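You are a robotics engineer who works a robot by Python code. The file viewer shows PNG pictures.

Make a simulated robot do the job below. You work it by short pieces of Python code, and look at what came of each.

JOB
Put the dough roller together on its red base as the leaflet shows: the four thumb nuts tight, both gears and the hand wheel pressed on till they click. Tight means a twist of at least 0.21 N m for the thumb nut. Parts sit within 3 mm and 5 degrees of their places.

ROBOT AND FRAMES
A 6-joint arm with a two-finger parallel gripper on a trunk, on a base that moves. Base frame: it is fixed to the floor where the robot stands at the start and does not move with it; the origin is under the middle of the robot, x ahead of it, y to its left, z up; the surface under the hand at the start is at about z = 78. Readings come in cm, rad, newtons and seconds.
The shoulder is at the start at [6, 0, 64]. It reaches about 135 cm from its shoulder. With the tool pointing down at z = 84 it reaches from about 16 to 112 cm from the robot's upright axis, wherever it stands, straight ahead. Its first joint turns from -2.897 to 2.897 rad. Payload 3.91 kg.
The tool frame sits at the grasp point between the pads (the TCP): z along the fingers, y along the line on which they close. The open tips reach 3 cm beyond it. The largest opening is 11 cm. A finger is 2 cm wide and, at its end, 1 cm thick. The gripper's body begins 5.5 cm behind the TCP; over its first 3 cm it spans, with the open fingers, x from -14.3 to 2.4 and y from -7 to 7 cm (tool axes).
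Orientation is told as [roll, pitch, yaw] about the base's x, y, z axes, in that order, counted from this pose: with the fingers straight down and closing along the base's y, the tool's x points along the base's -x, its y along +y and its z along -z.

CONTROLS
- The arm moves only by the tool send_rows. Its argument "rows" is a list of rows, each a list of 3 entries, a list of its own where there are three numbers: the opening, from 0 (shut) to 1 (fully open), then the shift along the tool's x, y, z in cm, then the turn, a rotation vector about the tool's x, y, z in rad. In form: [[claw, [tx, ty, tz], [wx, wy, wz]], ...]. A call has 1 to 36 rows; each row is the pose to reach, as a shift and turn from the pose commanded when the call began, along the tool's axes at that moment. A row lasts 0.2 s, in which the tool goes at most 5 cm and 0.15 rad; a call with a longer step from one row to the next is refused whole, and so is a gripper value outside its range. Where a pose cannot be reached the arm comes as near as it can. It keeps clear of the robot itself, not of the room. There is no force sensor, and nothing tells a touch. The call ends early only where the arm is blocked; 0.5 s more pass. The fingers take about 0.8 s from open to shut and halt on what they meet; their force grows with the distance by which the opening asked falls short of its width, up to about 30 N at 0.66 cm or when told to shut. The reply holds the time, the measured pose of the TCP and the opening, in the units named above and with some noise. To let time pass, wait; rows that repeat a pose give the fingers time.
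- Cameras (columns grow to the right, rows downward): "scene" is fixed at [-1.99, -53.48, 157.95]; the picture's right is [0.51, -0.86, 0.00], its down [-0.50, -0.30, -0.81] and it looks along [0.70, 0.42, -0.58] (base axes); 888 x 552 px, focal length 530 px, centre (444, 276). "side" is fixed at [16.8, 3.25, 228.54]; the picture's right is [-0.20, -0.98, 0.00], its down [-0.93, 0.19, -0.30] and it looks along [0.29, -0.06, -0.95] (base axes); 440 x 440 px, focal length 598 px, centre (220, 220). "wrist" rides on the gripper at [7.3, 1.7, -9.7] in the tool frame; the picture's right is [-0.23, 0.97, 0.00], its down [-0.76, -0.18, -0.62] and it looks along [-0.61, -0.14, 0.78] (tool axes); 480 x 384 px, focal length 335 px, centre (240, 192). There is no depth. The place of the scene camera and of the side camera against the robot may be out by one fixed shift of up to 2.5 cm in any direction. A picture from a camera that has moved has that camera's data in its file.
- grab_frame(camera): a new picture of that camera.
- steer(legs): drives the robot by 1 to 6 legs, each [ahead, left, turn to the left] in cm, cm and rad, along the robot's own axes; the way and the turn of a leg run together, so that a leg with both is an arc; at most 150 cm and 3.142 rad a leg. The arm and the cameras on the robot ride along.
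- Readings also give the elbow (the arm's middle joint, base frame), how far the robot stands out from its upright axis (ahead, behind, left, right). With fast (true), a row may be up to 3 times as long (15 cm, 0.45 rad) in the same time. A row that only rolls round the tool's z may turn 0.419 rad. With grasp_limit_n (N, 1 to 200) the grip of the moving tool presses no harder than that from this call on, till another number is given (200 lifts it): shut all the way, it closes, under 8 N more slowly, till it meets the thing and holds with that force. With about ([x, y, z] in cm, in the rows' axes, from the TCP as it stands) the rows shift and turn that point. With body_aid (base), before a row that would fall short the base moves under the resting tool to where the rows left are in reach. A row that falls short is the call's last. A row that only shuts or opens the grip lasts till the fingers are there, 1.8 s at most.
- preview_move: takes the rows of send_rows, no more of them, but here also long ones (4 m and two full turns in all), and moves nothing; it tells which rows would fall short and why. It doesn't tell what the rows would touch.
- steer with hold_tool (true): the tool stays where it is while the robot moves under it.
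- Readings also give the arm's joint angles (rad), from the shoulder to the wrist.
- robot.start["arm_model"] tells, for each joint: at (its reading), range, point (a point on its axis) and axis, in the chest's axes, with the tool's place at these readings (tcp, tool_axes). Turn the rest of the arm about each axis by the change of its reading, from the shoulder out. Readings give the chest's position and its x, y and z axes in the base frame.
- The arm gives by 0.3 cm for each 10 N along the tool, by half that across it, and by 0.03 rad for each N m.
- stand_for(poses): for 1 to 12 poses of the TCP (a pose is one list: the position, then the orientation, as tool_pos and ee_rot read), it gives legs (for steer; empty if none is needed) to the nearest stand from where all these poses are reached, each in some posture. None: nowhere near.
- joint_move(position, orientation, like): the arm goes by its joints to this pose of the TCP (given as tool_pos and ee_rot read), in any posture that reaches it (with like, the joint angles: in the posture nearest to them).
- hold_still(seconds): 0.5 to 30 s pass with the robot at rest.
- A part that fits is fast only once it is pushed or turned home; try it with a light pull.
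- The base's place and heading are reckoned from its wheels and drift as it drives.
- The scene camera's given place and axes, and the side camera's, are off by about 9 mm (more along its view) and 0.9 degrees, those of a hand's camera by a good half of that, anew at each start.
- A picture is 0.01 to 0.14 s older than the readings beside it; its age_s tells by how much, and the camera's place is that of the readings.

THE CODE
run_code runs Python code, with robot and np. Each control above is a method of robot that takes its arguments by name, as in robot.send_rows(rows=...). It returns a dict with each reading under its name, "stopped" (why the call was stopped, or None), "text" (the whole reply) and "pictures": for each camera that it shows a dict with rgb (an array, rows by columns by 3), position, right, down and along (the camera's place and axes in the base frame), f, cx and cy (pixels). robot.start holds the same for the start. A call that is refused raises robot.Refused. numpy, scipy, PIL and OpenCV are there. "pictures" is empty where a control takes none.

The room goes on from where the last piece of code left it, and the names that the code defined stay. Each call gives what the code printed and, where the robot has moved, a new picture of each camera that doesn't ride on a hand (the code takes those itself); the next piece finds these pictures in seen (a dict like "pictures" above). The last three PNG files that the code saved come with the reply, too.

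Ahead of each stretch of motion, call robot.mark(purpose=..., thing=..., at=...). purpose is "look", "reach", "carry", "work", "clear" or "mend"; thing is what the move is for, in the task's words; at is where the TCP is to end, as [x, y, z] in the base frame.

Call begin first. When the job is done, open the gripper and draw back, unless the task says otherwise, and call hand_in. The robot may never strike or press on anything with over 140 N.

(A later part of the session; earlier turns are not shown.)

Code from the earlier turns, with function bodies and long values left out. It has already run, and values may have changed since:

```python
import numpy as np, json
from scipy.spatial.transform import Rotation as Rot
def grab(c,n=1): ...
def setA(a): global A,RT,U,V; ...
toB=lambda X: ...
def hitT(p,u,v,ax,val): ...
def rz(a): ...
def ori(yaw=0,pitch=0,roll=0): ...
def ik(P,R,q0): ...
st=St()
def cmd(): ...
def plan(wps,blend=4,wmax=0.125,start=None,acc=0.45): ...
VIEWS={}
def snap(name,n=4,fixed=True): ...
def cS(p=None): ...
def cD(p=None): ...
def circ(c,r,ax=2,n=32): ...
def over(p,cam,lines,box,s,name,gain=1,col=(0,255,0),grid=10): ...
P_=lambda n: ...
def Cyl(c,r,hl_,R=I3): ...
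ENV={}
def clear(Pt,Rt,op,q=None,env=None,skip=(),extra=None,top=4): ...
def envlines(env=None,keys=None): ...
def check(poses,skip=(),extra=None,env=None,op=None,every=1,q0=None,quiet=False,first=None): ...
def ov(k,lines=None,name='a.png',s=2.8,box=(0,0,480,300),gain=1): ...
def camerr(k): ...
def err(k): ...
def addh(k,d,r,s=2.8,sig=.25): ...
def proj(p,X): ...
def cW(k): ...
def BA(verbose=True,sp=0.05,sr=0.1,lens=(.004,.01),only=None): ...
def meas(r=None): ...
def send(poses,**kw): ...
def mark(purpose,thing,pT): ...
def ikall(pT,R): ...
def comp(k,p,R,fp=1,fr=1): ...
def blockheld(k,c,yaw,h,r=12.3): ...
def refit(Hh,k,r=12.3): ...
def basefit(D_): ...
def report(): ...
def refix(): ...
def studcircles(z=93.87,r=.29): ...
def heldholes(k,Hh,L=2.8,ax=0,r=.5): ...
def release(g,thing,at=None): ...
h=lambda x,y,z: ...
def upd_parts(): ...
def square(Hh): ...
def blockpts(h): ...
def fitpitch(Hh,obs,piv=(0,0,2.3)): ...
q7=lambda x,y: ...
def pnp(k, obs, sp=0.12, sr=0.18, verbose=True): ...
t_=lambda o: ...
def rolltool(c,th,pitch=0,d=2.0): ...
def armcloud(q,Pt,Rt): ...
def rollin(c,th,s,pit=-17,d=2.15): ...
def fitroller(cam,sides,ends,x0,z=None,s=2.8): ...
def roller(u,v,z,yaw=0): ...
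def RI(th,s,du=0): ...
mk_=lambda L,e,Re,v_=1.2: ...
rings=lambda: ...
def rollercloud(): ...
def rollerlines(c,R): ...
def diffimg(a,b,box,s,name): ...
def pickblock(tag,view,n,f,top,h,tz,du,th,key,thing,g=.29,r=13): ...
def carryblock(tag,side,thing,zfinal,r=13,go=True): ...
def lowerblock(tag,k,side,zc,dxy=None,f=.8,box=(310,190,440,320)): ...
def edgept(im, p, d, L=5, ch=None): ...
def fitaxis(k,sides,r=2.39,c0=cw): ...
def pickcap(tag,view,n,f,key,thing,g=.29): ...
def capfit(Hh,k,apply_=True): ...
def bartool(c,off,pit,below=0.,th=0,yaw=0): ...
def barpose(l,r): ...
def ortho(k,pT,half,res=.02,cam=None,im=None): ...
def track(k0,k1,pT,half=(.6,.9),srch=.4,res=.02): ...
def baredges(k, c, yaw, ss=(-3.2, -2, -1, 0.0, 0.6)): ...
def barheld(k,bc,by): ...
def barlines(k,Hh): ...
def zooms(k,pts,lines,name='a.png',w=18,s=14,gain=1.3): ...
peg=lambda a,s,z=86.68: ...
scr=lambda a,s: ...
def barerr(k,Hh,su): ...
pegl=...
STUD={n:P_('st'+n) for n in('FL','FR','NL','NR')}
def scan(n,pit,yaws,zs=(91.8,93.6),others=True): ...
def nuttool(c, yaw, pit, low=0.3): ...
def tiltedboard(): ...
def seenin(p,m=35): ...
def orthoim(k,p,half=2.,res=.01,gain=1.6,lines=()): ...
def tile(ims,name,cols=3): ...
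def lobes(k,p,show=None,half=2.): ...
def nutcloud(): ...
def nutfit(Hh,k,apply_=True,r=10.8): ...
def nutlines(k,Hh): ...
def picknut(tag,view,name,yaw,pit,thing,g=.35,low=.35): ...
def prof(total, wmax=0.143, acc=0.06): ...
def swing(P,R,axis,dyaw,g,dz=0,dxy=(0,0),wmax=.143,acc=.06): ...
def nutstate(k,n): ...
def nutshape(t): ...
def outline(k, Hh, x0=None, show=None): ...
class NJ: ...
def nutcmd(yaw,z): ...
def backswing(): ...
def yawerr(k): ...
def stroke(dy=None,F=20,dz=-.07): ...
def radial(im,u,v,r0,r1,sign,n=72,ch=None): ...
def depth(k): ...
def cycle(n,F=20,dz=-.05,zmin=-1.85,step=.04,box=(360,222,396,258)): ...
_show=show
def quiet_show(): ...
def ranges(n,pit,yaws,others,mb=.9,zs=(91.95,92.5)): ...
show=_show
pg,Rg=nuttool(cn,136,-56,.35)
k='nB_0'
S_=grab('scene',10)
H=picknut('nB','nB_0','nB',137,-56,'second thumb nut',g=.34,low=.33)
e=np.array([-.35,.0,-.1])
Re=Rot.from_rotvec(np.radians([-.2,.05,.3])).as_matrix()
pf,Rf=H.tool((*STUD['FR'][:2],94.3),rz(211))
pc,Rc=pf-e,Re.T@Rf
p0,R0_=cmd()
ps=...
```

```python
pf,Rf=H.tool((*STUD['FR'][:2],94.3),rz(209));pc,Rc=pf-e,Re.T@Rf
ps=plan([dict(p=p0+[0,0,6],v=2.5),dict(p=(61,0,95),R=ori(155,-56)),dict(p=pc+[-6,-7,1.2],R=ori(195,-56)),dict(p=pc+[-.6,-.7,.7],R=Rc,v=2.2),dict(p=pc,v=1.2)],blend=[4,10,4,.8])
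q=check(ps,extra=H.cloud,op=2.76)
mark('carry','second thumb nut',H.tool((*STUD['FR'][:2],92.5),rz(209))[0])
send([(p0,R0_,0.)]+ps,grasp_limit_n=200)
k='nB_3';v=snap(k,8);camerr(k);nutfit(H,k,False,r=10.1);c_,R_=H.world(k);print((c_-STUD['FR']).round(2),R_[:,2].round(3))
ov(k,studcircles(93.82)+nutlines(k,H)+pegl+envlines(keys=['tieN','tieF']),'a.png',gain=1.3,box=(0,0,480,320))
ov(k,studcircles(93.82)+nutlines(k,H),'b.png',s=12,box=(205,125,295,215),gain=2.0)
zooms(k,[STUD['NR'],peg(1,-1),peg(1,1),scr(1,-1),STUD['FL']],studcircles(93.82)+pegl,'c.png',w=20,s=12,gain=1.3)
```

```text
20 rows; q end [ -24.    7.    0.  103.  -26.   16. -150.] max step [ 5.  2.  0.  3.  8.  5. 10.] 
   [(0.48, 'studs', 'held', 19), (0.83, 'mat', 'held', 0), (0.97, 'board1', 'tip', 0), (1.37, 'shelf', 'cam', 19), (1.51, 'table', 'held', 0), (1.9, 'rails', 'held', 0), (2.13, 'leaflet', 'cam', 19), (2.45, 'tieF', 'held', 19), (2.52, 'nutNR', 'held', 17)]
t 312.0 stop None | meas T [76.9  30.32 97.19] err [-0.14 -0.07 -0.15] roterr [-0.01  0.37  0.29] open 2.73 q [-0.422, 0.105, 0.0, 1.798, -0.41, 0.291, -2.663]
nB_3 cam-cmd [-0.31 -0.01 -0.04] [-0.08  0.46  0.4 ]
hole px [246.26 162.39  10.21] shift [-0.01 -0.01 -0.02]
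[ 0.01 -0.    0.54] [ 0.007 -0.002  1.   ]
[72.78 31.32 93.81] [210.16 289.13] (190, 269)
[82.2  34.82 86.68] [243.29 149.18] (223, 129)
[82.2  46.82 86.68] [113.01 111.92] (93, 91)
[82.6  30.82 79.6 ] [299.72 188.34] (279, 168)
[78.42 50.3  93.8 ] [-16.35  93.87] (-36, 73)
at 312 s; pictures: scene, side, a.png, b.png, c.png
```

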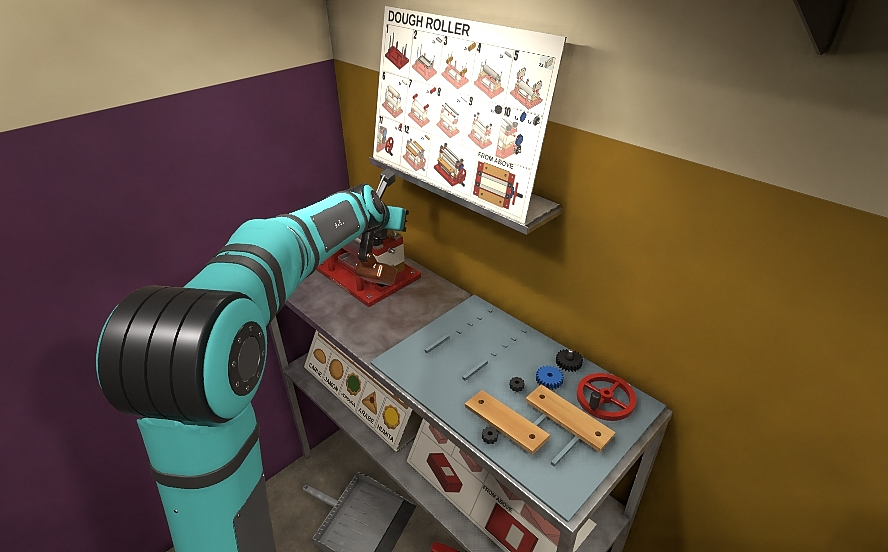

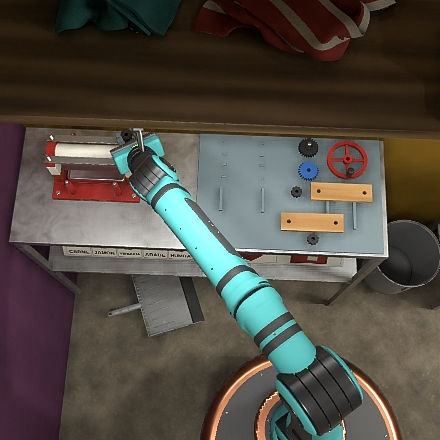

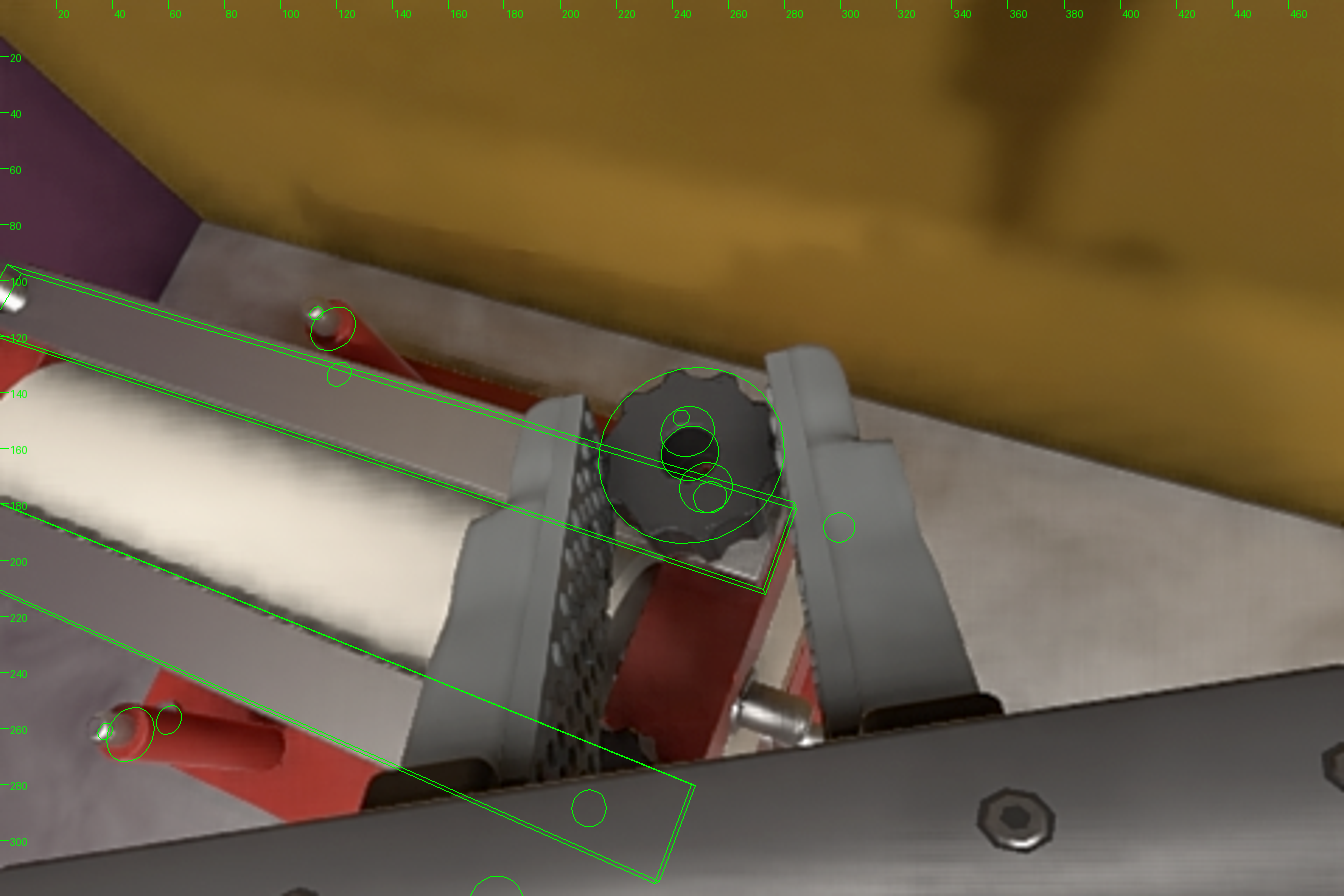

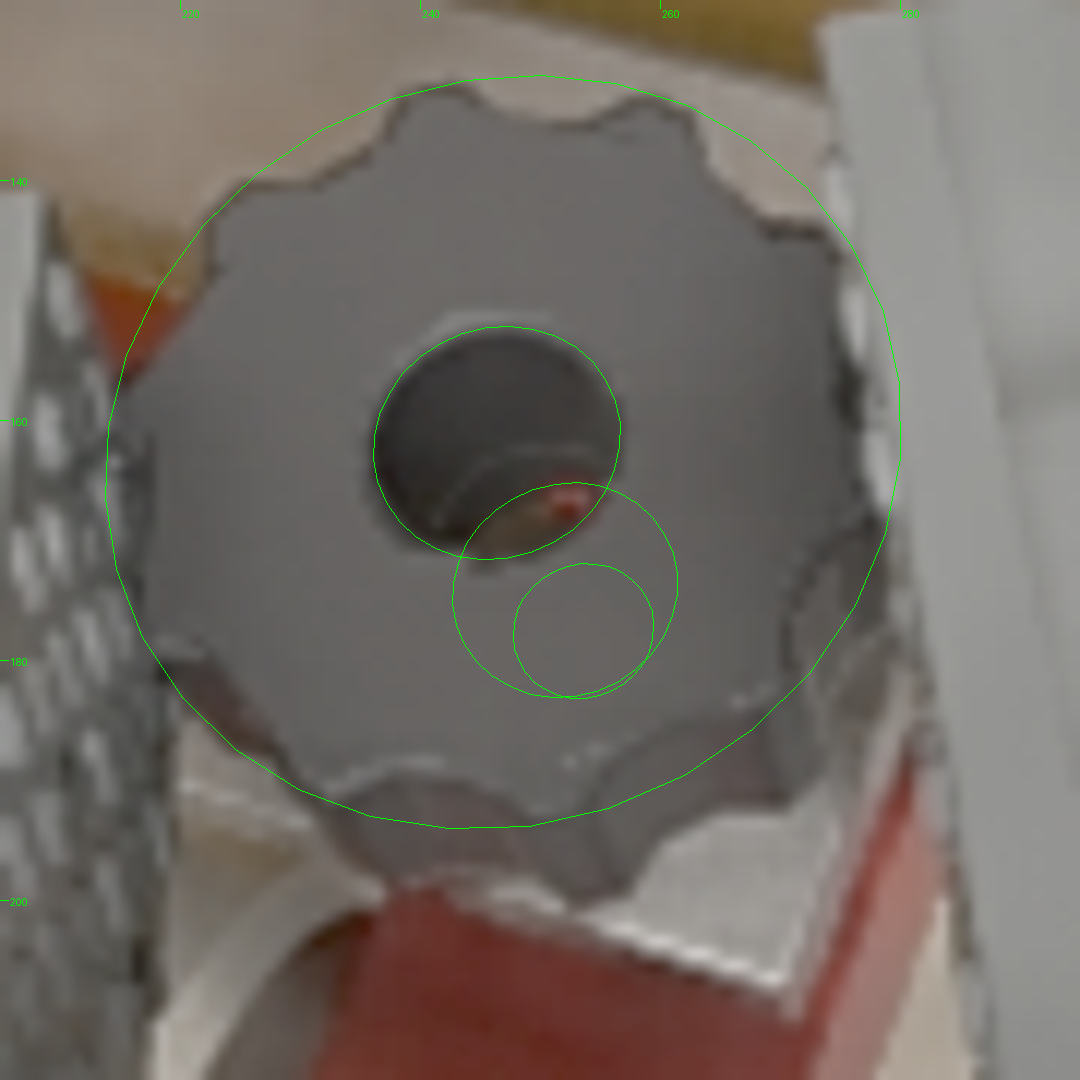

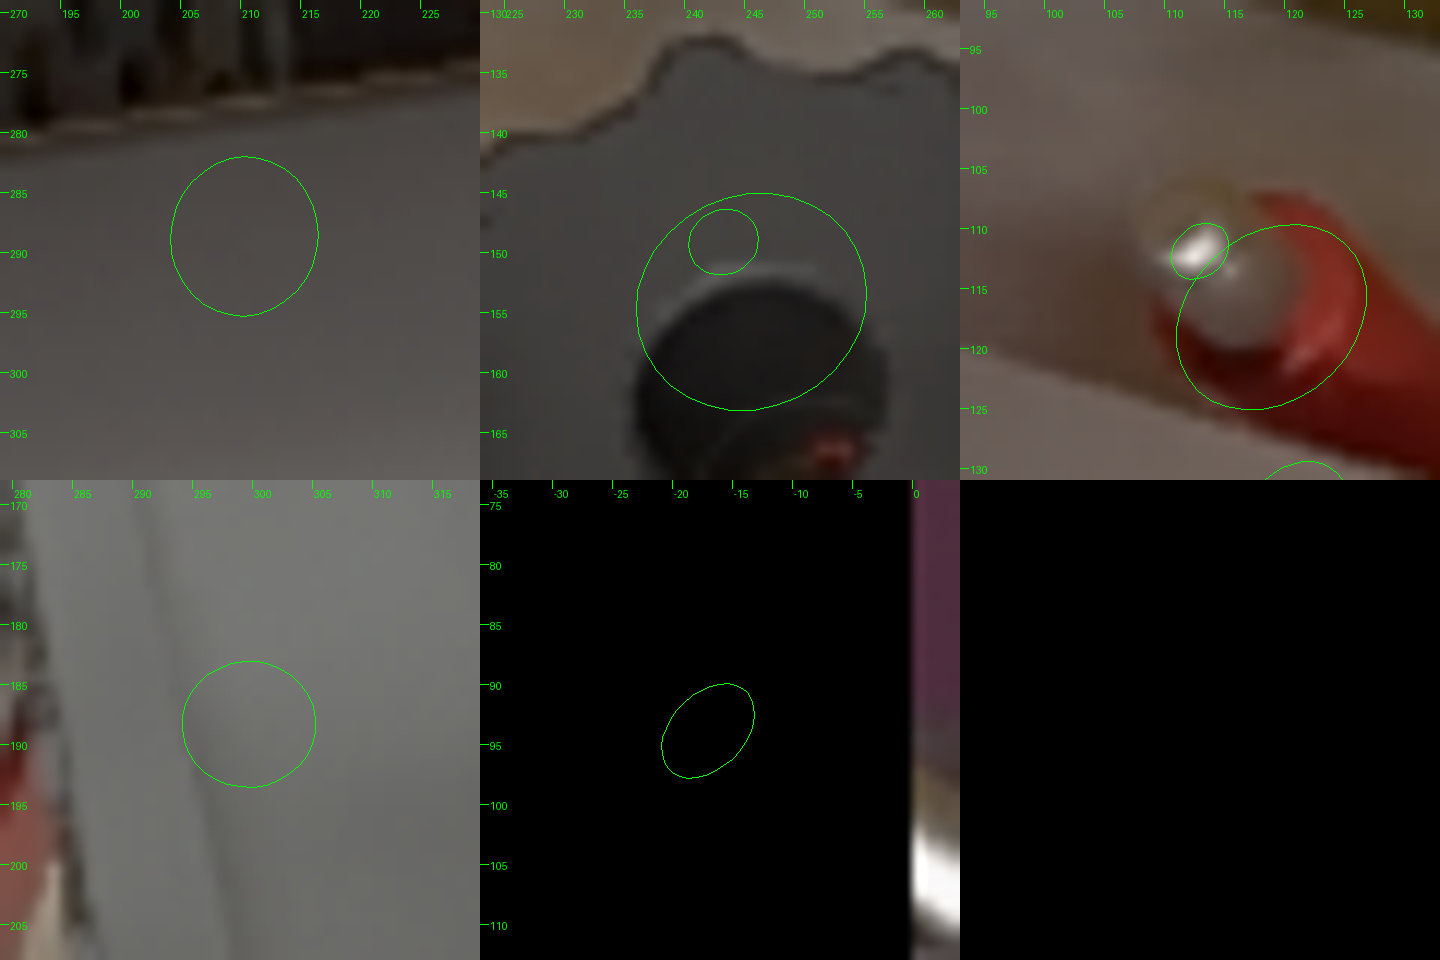

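```python
cor=hitT(cW('nA_3'),305.5,90.6,2,91.95);print(cor)
cl=[toB(circ(cor,.1))]
ims=[]
for kk,p in(('nA_3',cor),('nA_5',cor),('nB_3',cor),('nB_3',peg(-1,1)),('nA_3',peg(-1,1)),('nB_3',peg(1,1))):
    u,v_=proj(cW(kk),toB(np.array(p)));print(kk,round(u,2),round(v_,2));ims.append(over(VIEWS[kk]['w'],cW(kk),cl+pegl,(int(u)-15,int(v_)-15,int(u)+15,int(v_)+15),18,'a.png',1.3,grid=5))
tile(ims,'a.png')
```

```text
[77.57097136 30.29914624 91.95      ]
nA_3 305.5 90.6
nA_5 306.13 81.16
nB_3 271.58 208.81
nB_3 37.54 261.19
nA_3 51.2 150.73
nB_3 113.01 111.92
at 312 s; pictures: a.png
```

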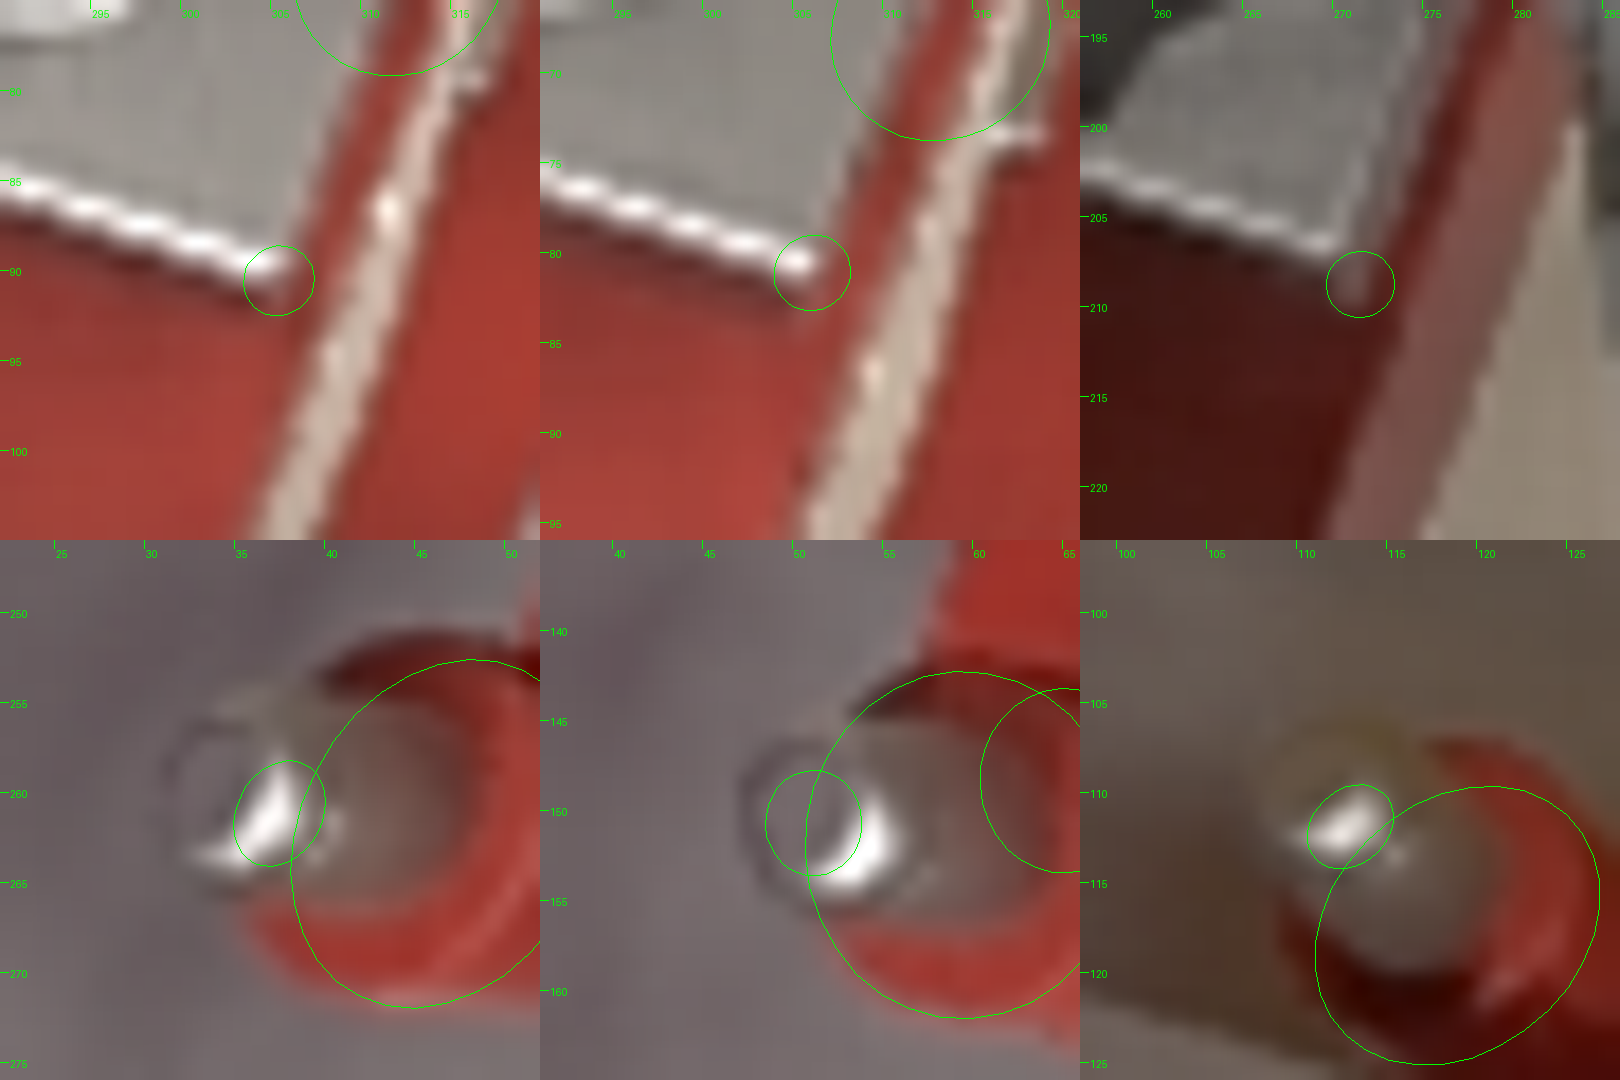

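```python
pnp('nB_3',{tuple(cor):(270.7,207.5),'pNL':(34.4,259.5),'pFL':(111.1,109.6)},sp=.12,sr=.18);camerr('nB_3')
nutfit(H,'nB_3',True,r=10.1);c_,R_=H.world('nB_3');print((c_-STUD['FR']).round(2),R_[:,2].round(3));nutstate('nB_3','FR')
for kk in('nB_2','nB_3'): print(outline(kk,H))
v=VIEWS['nB_3'];over(v['d'],cD(v['d']),nutlines('nB_3',H),(112,120,147,150),30,'a.png',1.6,grid=5)
```

```text
pnp [ 0.02  0.05  0.17 -0.13  0.19 -0.1 ] res [-0.4 -0.2  0.2  0.2  0.3  0.2]
nB_3 cam-cmd [-0.33 -0.04 -0.24] [-0.32  0.49  0.47]
hole px [246.26 162.39  10.21] shift [-0.01 -0.01 -0.02]
[-0.03 -0.05  0.34] [0.008 0.002 1.   ]
nB_3 nut by cam [-0.03 -0.05  0.34] by reading [ 0.16 -0.07  0.44] cmd [ 0.33 -0.    0.59] open 2.73
(array([0.00121157, 0.02277039, 0.16222644, 1.07104636]), np.float64(23.4))
(array([ 0.00661837, -0.00155676,  0.12584592,  1.47167422]), np.float64(21.5))
at 312 s; pictures: a.png
```

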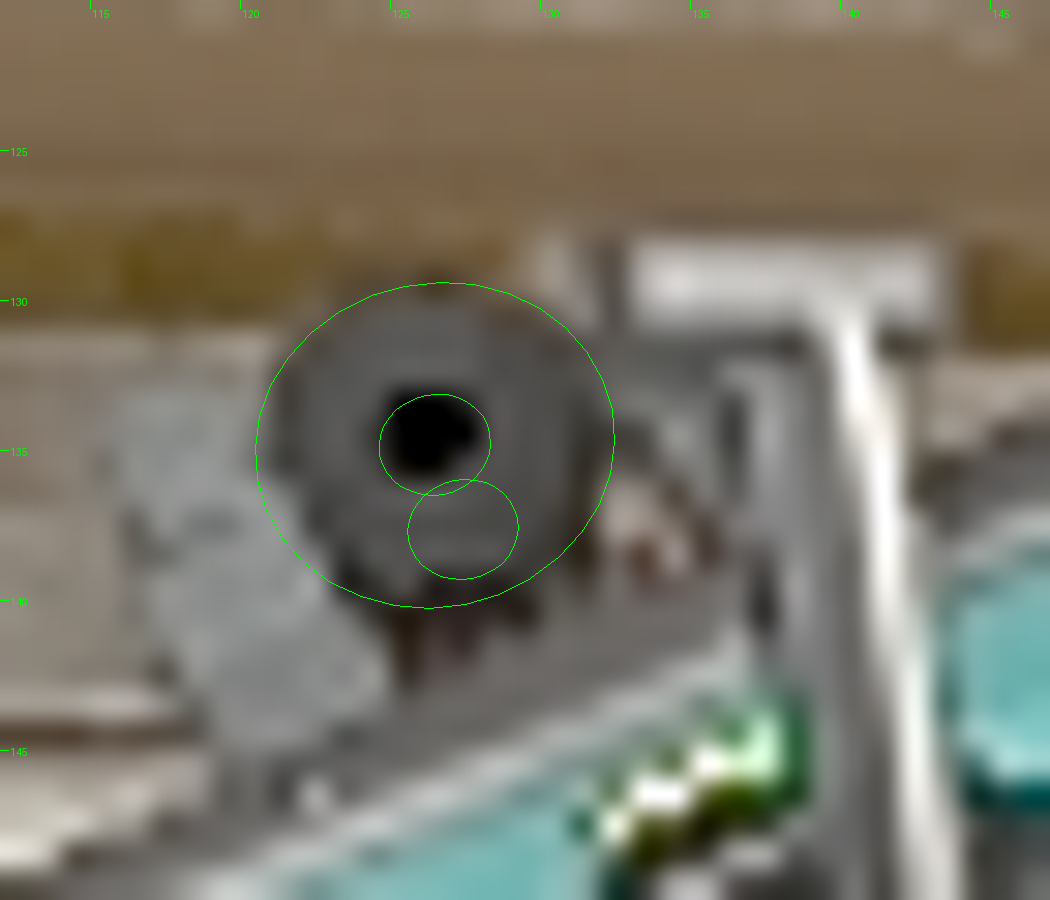

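```python
p0,R0_=cmd()
ps=plan([dict(p=p0+[.03,.07,-1.1],v=.45),dict(p=p0+[.03,.07,-2.05],v=.5)],blend=.01);send(ps)
k='nB_5';v=snap(k,8);camerr(k);nutstate(k,'FR');x,s,m=outline(k,H,show=True);print(x.round(2))
ov(k,studcircles(93.82)+nutlines(k,H)+pegl+cl,'a.png',gain=1.3,box=(0,0,480,320));m.save('b.png')
```

```text
t 313.7 stop None | meas T [76.77 30.28 95.72] err [-0.31 -0.18  0.43] roterr [ 0.04 -0.13 -0.05] open 2.69 q [-0.424, 0.112, 0.0, 1.822, -0.497, 0.258, -2.574]
nB_5 cam-cmd [-0.38 -0.13  0.42] [-0.02 -0.02  0.25]
nB_5 nut by cam [-0.02 -0.06 -1.04] by reading [ 0.06 -0.12 -1.02] cmd [ 0.36  0.07 -1.46] open 2.69
[-0.05 -0.04 -0.05  1.82]
at 314 s; pictures: scene, side, a.png, b.png
```

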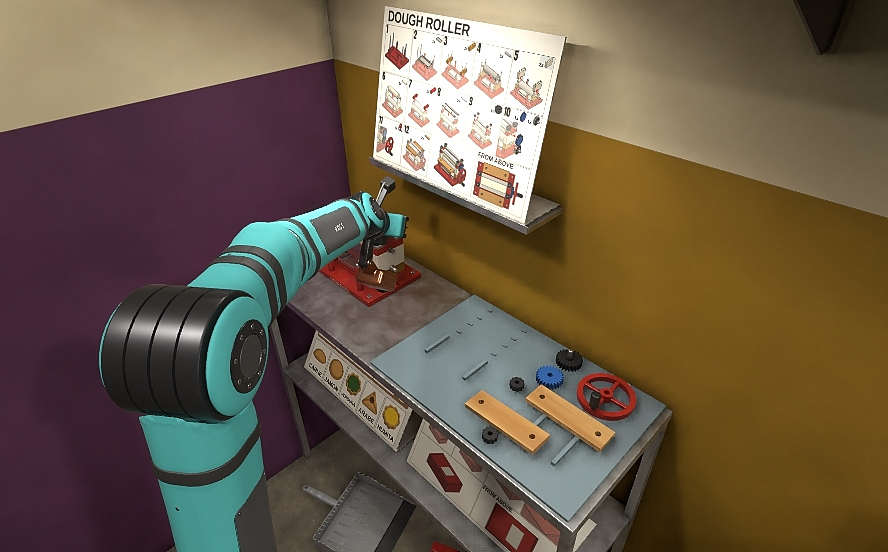

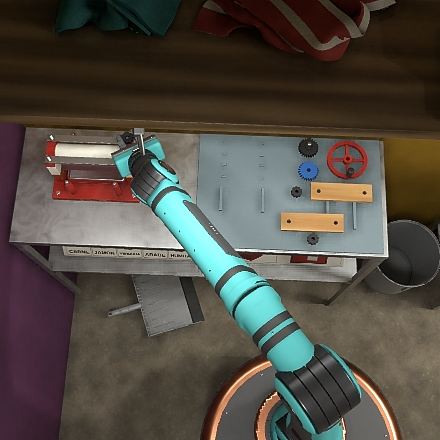

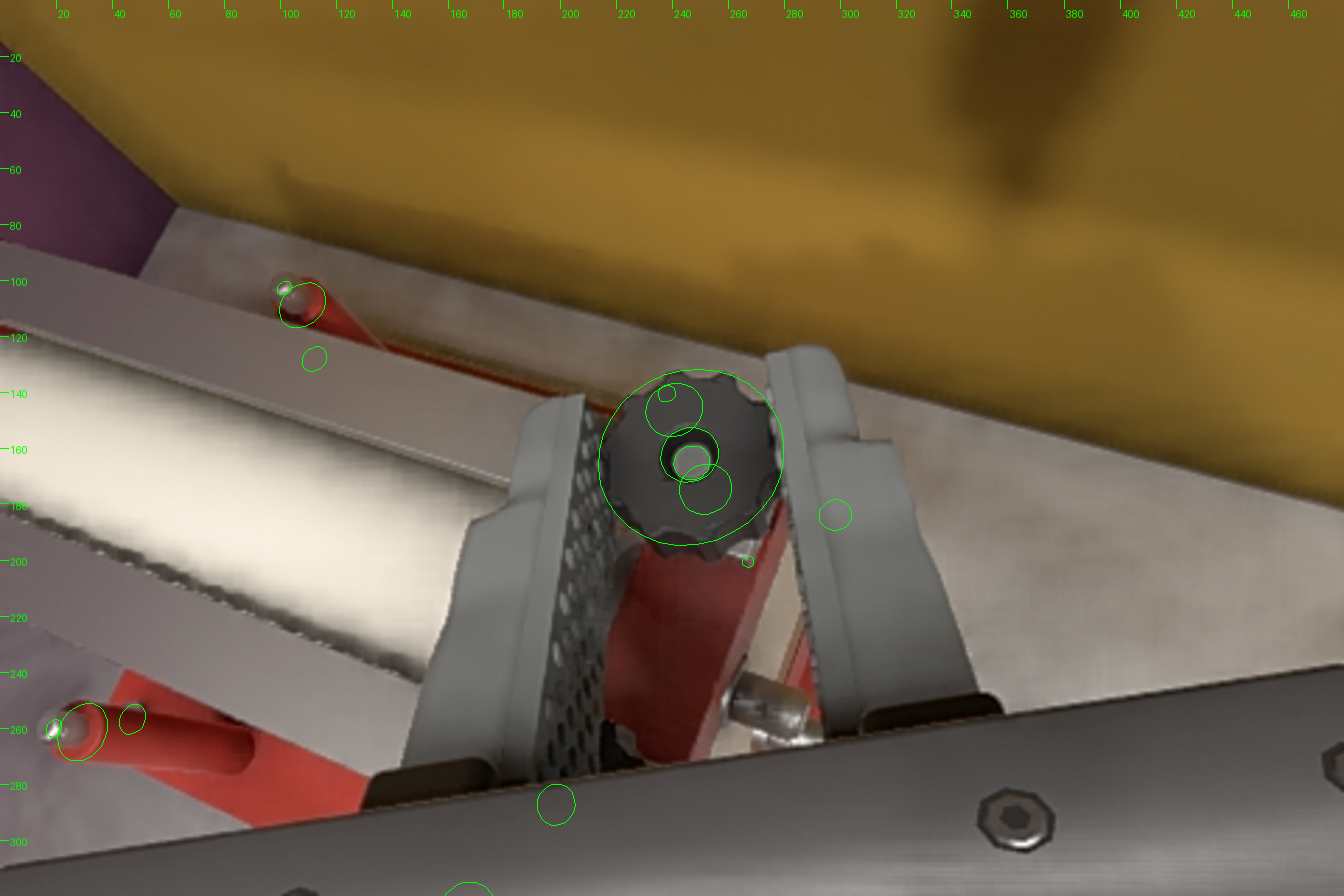

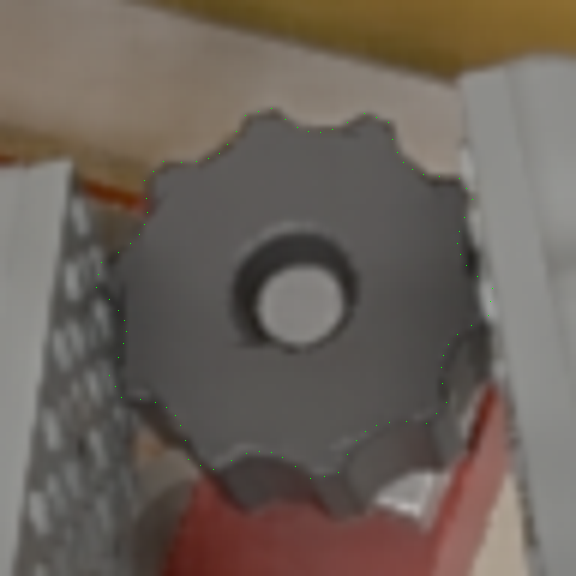

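```python
def jswing(P,R,axis,dyaw,g,dz=0,dxy=(0,0),wmax=.143,acc=.065,jmax=13.):
    a=np.array([axis[0],axis[1],0.]);fs=np.linspace(0,1,41);q=st.q.copy();Q=[]
    pose=lambda f:(a+rz(dyaw*f)@(P-a)+[dxy[0]*f,dxy[1]*f,dz*f],rz(dyaw*f)@R,g)
    for f in fs: p,Rr,_=pose(f);q,_=ik(toB(p),RT@Rr,q);Q.append(q)
    ds=np.maximum(abs(np.radians(dyaw))/40,np.abs(np.diff(np.degrees(Q),axis=0)).max(1)/jmax*wmax);s=np.r_[0,np.cumsum(ds)]
    return [pose(np.interp(x*s[-1],s,fs)) for x in prof(s[-1],wmax,acc)]
def backswing():
    p0,R0_=cmd();p1,R1=nutcmd(NJ.y0,NJ.z);dy=np.degrees(Rot.from_matrix(R1@R0_.T).as_rotvec()[2]);a=(p0+R0_@H.c)
    ps=jswing(p0,R0_,a[:2],dy,NJ.g,dz=(p1+R1@H.c-a)[2],dxy=NJ.AX-a[:2]);ps[-1]=(p1,R1,NJ.g)
    mark('work',NJ.thing,p1);send([(p0,R0_,NJ.g)]+ps)
    NJ.i+=1;k=f'{NJ.tag}_s{NJ.i}';snapq(k);x,s,m=outline(k,H,show=True);NJ.x=x;NJ.ks=k;return k,x,m
def snapq(name,n=4):
    VIEWS[name]=dict(w=grab('wrist',n),r={a:b for a,b in st.r.items() if a!='pictures'},cmd=(st.P.copy(),st.R.copy()))
def stroke(dy=None,F=20,dz=-.03,close=True):
    p0,R0_=cmd();dy=NJ.y1-NJ.y0 if dy is None else dy;a=p0+R0_@H.c
    ps=jswing(p0,R0_,a[:2],dy,0.,dz=dz);mark('work',NJ.thing,ps[-1][0]);send(([(p0,R0_,0.)] if close else [])+ps,grasp_limit_n=F)
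    k=f'{NJ.tag}_e{NJ.i}';snapq(k);x,s,m=outline(k,H,show=True);slip=(x[3]-NJ.x[3]+18)%36-18;NJ.tot+=-dy-slip;lag=yawerr(k)
    Pm,Rm=meas();cm=Pm+Rm@H.c-STUD[NJ.n]
    print(k,'t',st.r['clock'],'open',st.r['opening'],'xy',x[:2].round(2),'slip',round(slip,1),'total',round(NJ.tot),'lag',lag.round(2),'read',cm.round(2),st.r['stopped'] or '');return k,x,m,slip,lag[2]
def cycle(n,F=20,zmin=-1.85,lagmax=.65,slipmax=12):
    global show
    show=quiet_show;ims=[]
    try:
        for it in range(n):
            NJ.z=max(zmin,min(NJ.z,-1.35-NJ.tot/1440*.5-.05));k,x,m=backswing();ims.append(m)
            try: a,b,c=depth(k);sh=(a-b)[:2].round(2)
            except Exception: sh=None
            Pm,Rm=meas();print(k,'xy',x[:2].round(2),'stud-hole',sh,'read',(Pm+Rm@H.c-STUD[NJ.n]).round(2),end=' | ')
            if st.r['stopped'] or np.abs(x[:2]).max()>.4: print('STOP off centre');break
            ke,xe,m,slip,lag=stroke(F=F,dz=(NJ.y1-NJ.y0)/360*.125)
            if st.r['stopped'] or lag>lagmax or abs(slip)>slipmax: print('STOP');break
        ims=ims[-5:]+[m];tile(ims,'b.png',3)
    finally: show=_show
NJ.n='FR';NJ.tag='nB';NJ.thing='second thumb nut';NJ.i=1;NJ.tot=0;NJ.y0=209;NJ.y1=131;NJ.Re=Re;NJ.z=-1.42;NJ.x=x;NJ.g=.365;NJ.AX=STUD['FR'][:2]+[.35,.04]
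ke,xe,m,slip,lag=stroke(F=200,dz=-.08,close=False)
ov(ke,studcircles(93.82)+pegl,'a.png',gain=1.3,box=(0,0,480,320))
if not st.r['stopped'] and lag<.7 and abs(slip)<12: cycle(3)
```

```text
t 316.7 stop None | meas T [77.17 32.62 95.65] err [-0.33 -0.2   0.44] roterr [-0.65  0.02 -0.2 ] open 2.67 q [-0.62, 0.429, 0.0, 1.384, -0.976, 1.55, -1.293]
nB_e1 t 316.7 open 2.67 xy [-0.14  0.  ] slip 5.8 total 72 lag [-0.65  0.02 -0.2 ] read [ 0.03 -0.17 -1.08] 
nB_s2 xy [0.03 0.13] stud-hole [0.8  1.99] read [ 0.07 -0.12 -1.41] | nB_e2 t 324.0 open 2.64 xy [-0.17  0.01] slip 7.3 total 143 lag [-0.57  0.46 -0.29] read [-0.06 -0.26 -1.4 ] 
nB_s3 xy [0.04 0.04] stud-hole [0.82 1.9 ] read [ 0.19 -0.04 -1.52] | nB_e3 t 331.2 open 2.67 xy [-0.13  0.01] slip 6.5 total 214 lag [-0.71  0.17  0.19] read [ 0.12 -0.13 -1.41] 
nB_s4 xy [-0.13  0.01] stud-hole [0.67 1.68] read [ 0.18 -0.09 -1.54] | nB_e4 t 338.3 open 2.7 xy [-0.12  0.  ] slip 6.8 total 286 lag [-0.51  0.47  0.05] read [ 0.05 -0.24 -1.5 ]
at 338 s; pictures: scene, side, a.png, b.png
```

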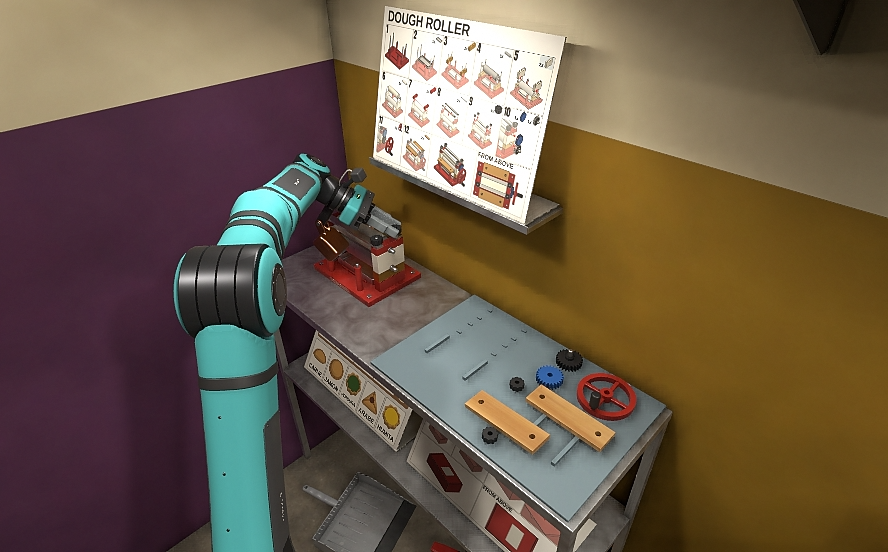

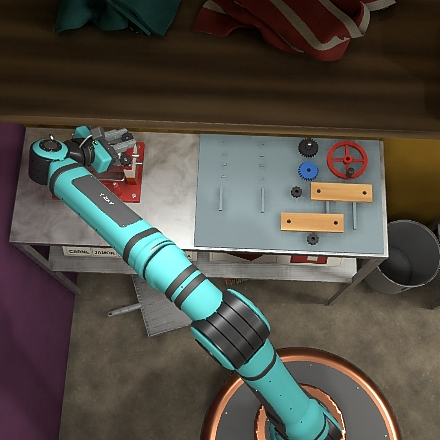

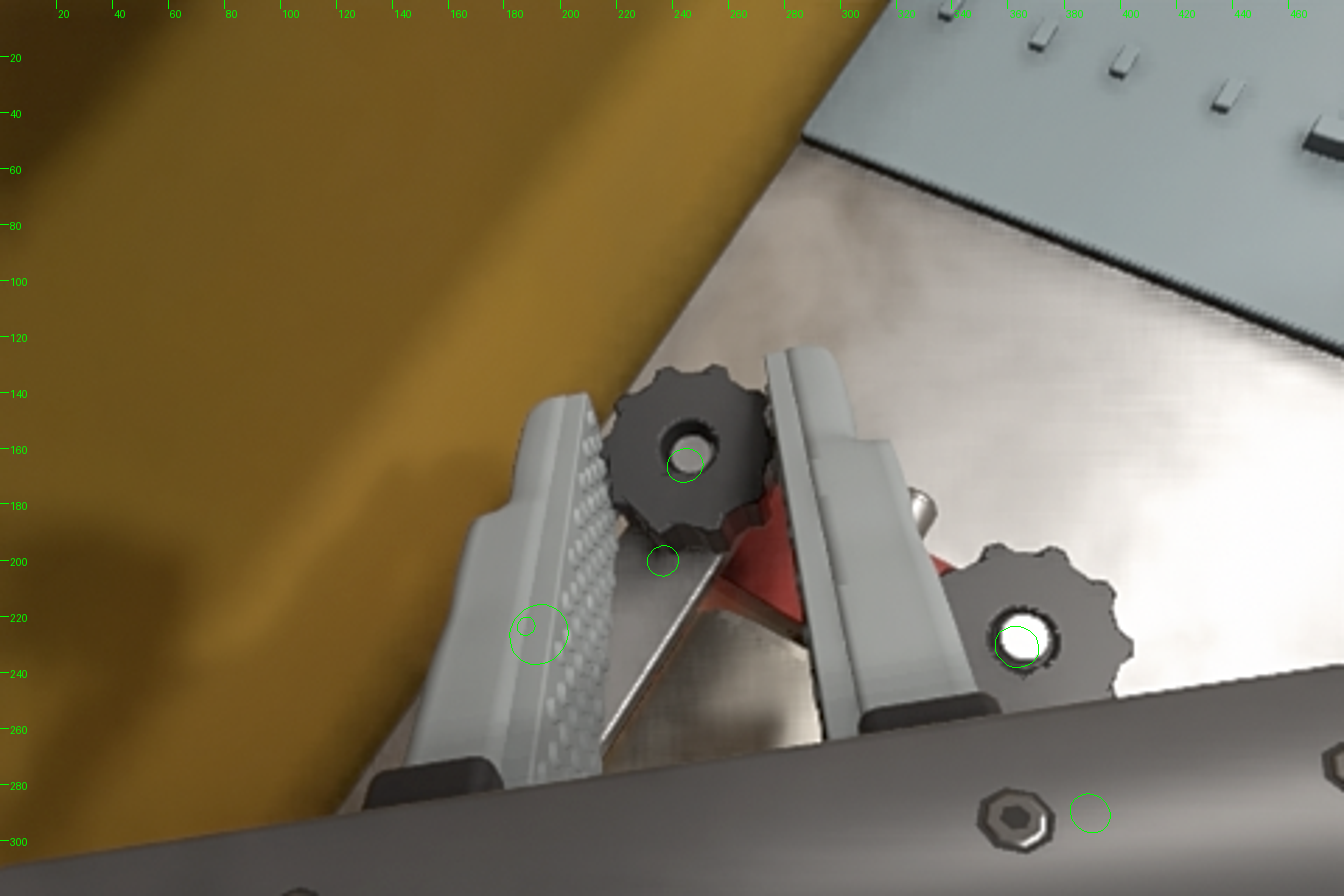

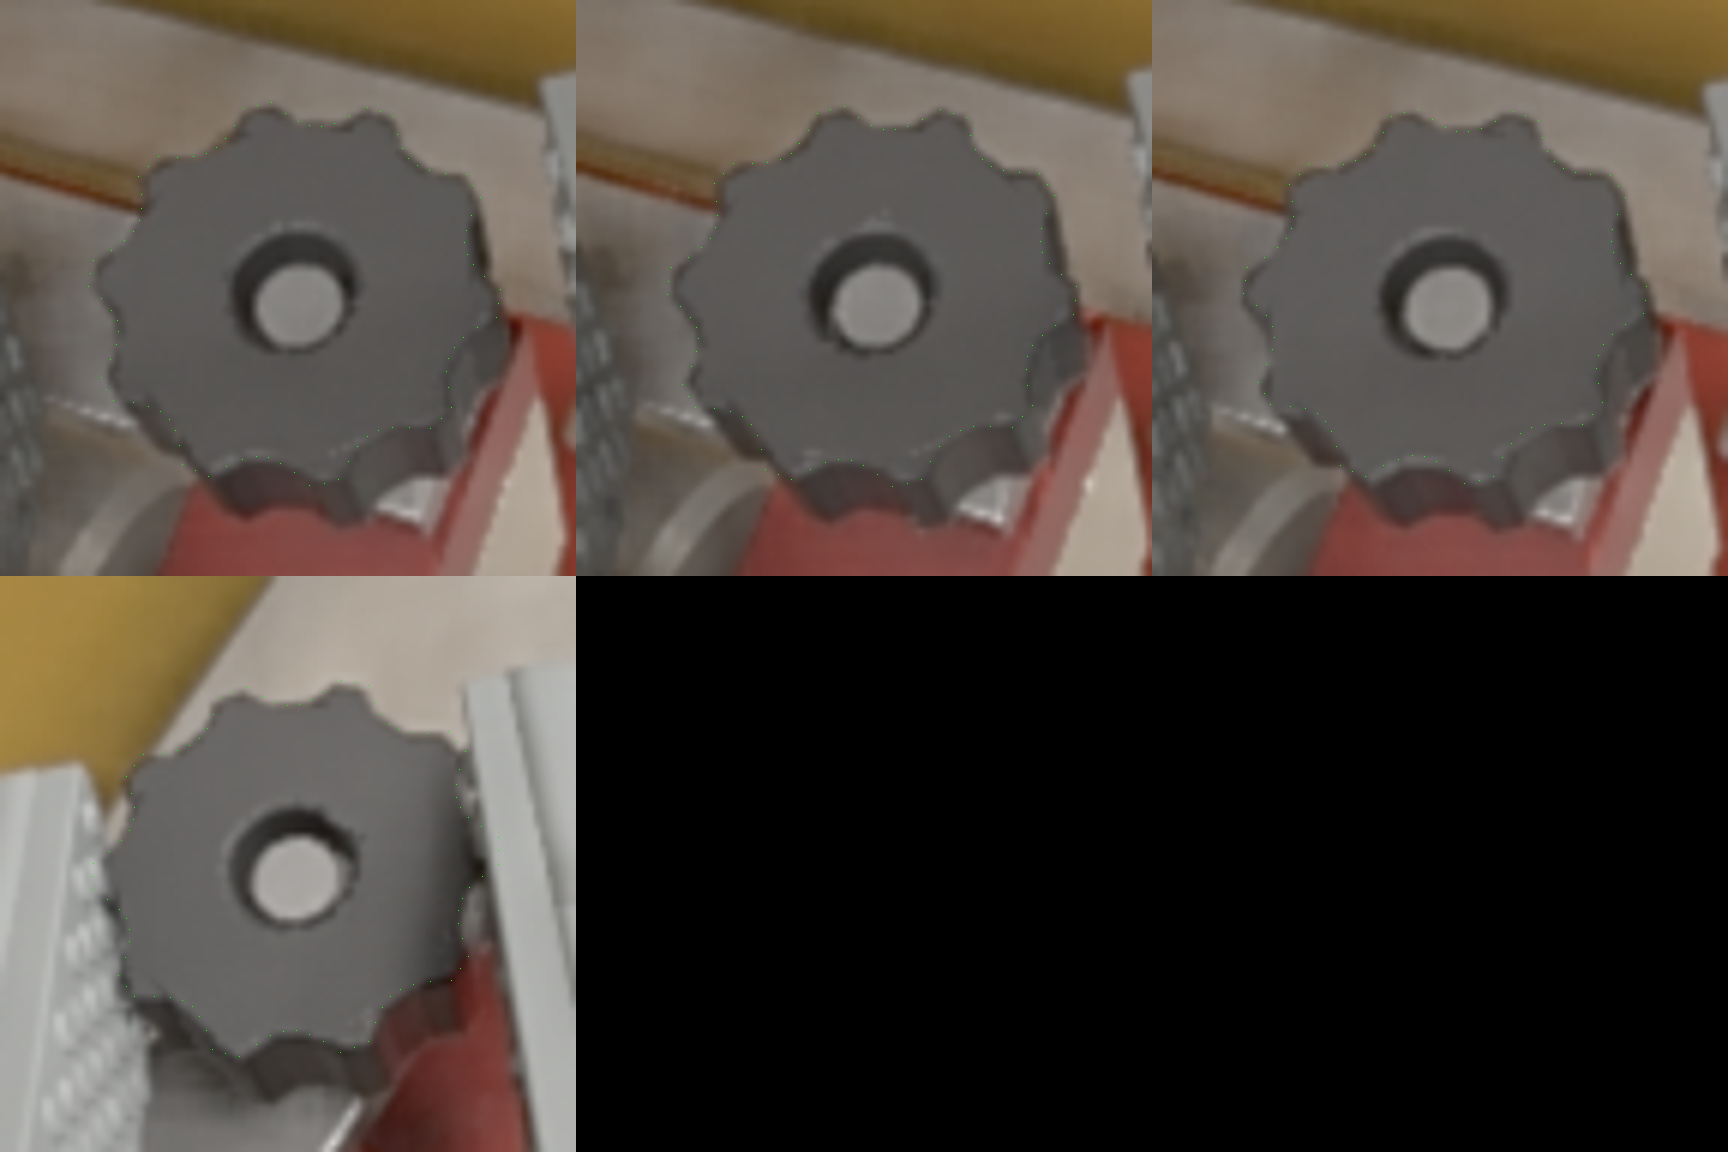

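```python
NJ.y0=203;NJ.y1=133
cycle(8)
```

```text
nB_s5 xy [0.11 0.07] stud-hole [0.56 1.5 ] read [ 0.17 -0.06 -1.6 ] | nB_e5 t 345.0 open 2.67 xy [-0.02 -0.  ] slip 2.2 total 353 lag [-0.51  0.49  0.23] read [ 0.16 -0.26 -1.45] 
nB_s6 xy [0.12 0.13] stud-hole [0.39 1.23] read [ 0.24  0.07 -1.59] | nB_e6 t 351.8 open 2.65 xy [-0.05  0.  ] slip -2.0 total 425 lag [-0.43  0.57  0.23] read [ 0.15 -0.34 -1.51] 
nB_s7 xy [0.11 0.16] stud-hole [0.39 1.07] read [ 0.15  0.02 -1.56] | nB_e7 t 358.5 open 2.69 xy [0.04 0.  ] slip -2.7 total 498 lag [-0.42  0.49 -0.08] read [ 0.15 -0.31 -1.49] 
nB_s8 xy [0.07 0.06] stud-hole [0.34 0.95] read [ 0.25 -0.01 -1.67] | nB_e8 t 365.2 open 2.67 xy [0.01 0.  ] slip 0.1 total 568 lag [-0.25  0.56  0.19] read [ 0.17 -0.39 -1.66] 
nB_s9 xy [0.16 0.12] stud-hole [0.09 0.51] read [ 0.22 -0.03 -1.63] | nB_e9 t 372.0 open 2.7 xy [-0.01  0.01] slip 0.8 total 637 lag [-0.61  0.44 -0.11] read [ 0.13 -0.32 -1.51] 
nB_s10 xy [0.11 0.12] stud-hole [0.05 0.28] read [ 0.2   0.05 -1.68] | nB_e10 t 378.7 open 2.74 xy [-0.02  0.  ] slip 1.3 total 706 lag [-0.33  0.31  0.32] read [ 0.11 -0.28 -1.65] 
nB_s11 xy [0.15 0.18] stud-hole [-0.23 -0.01] read [ 0.16 -0.11 -1.76] | nB_e11 t 385.5 open 2.74 xy [-0.04 -0.  ] slip 1.9 total 774 lag [-0.38  0.52 -0.02] read [ 0.15 -0.29 -1.73] 
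nB_s12 xy [0.14 0.12] stud-hole [-0.24 -0.24] read [ 0.19 -0.04 -1.71] | nB_e12 t 392.3 open 2.76 xy [-0.14 -0.01] slip 2.5 total 842 lag [-0.34  0.56  0.09] read [ 0.08 -0.23 -1.68]
at 392 s; pictures: scene, side, b.png
```

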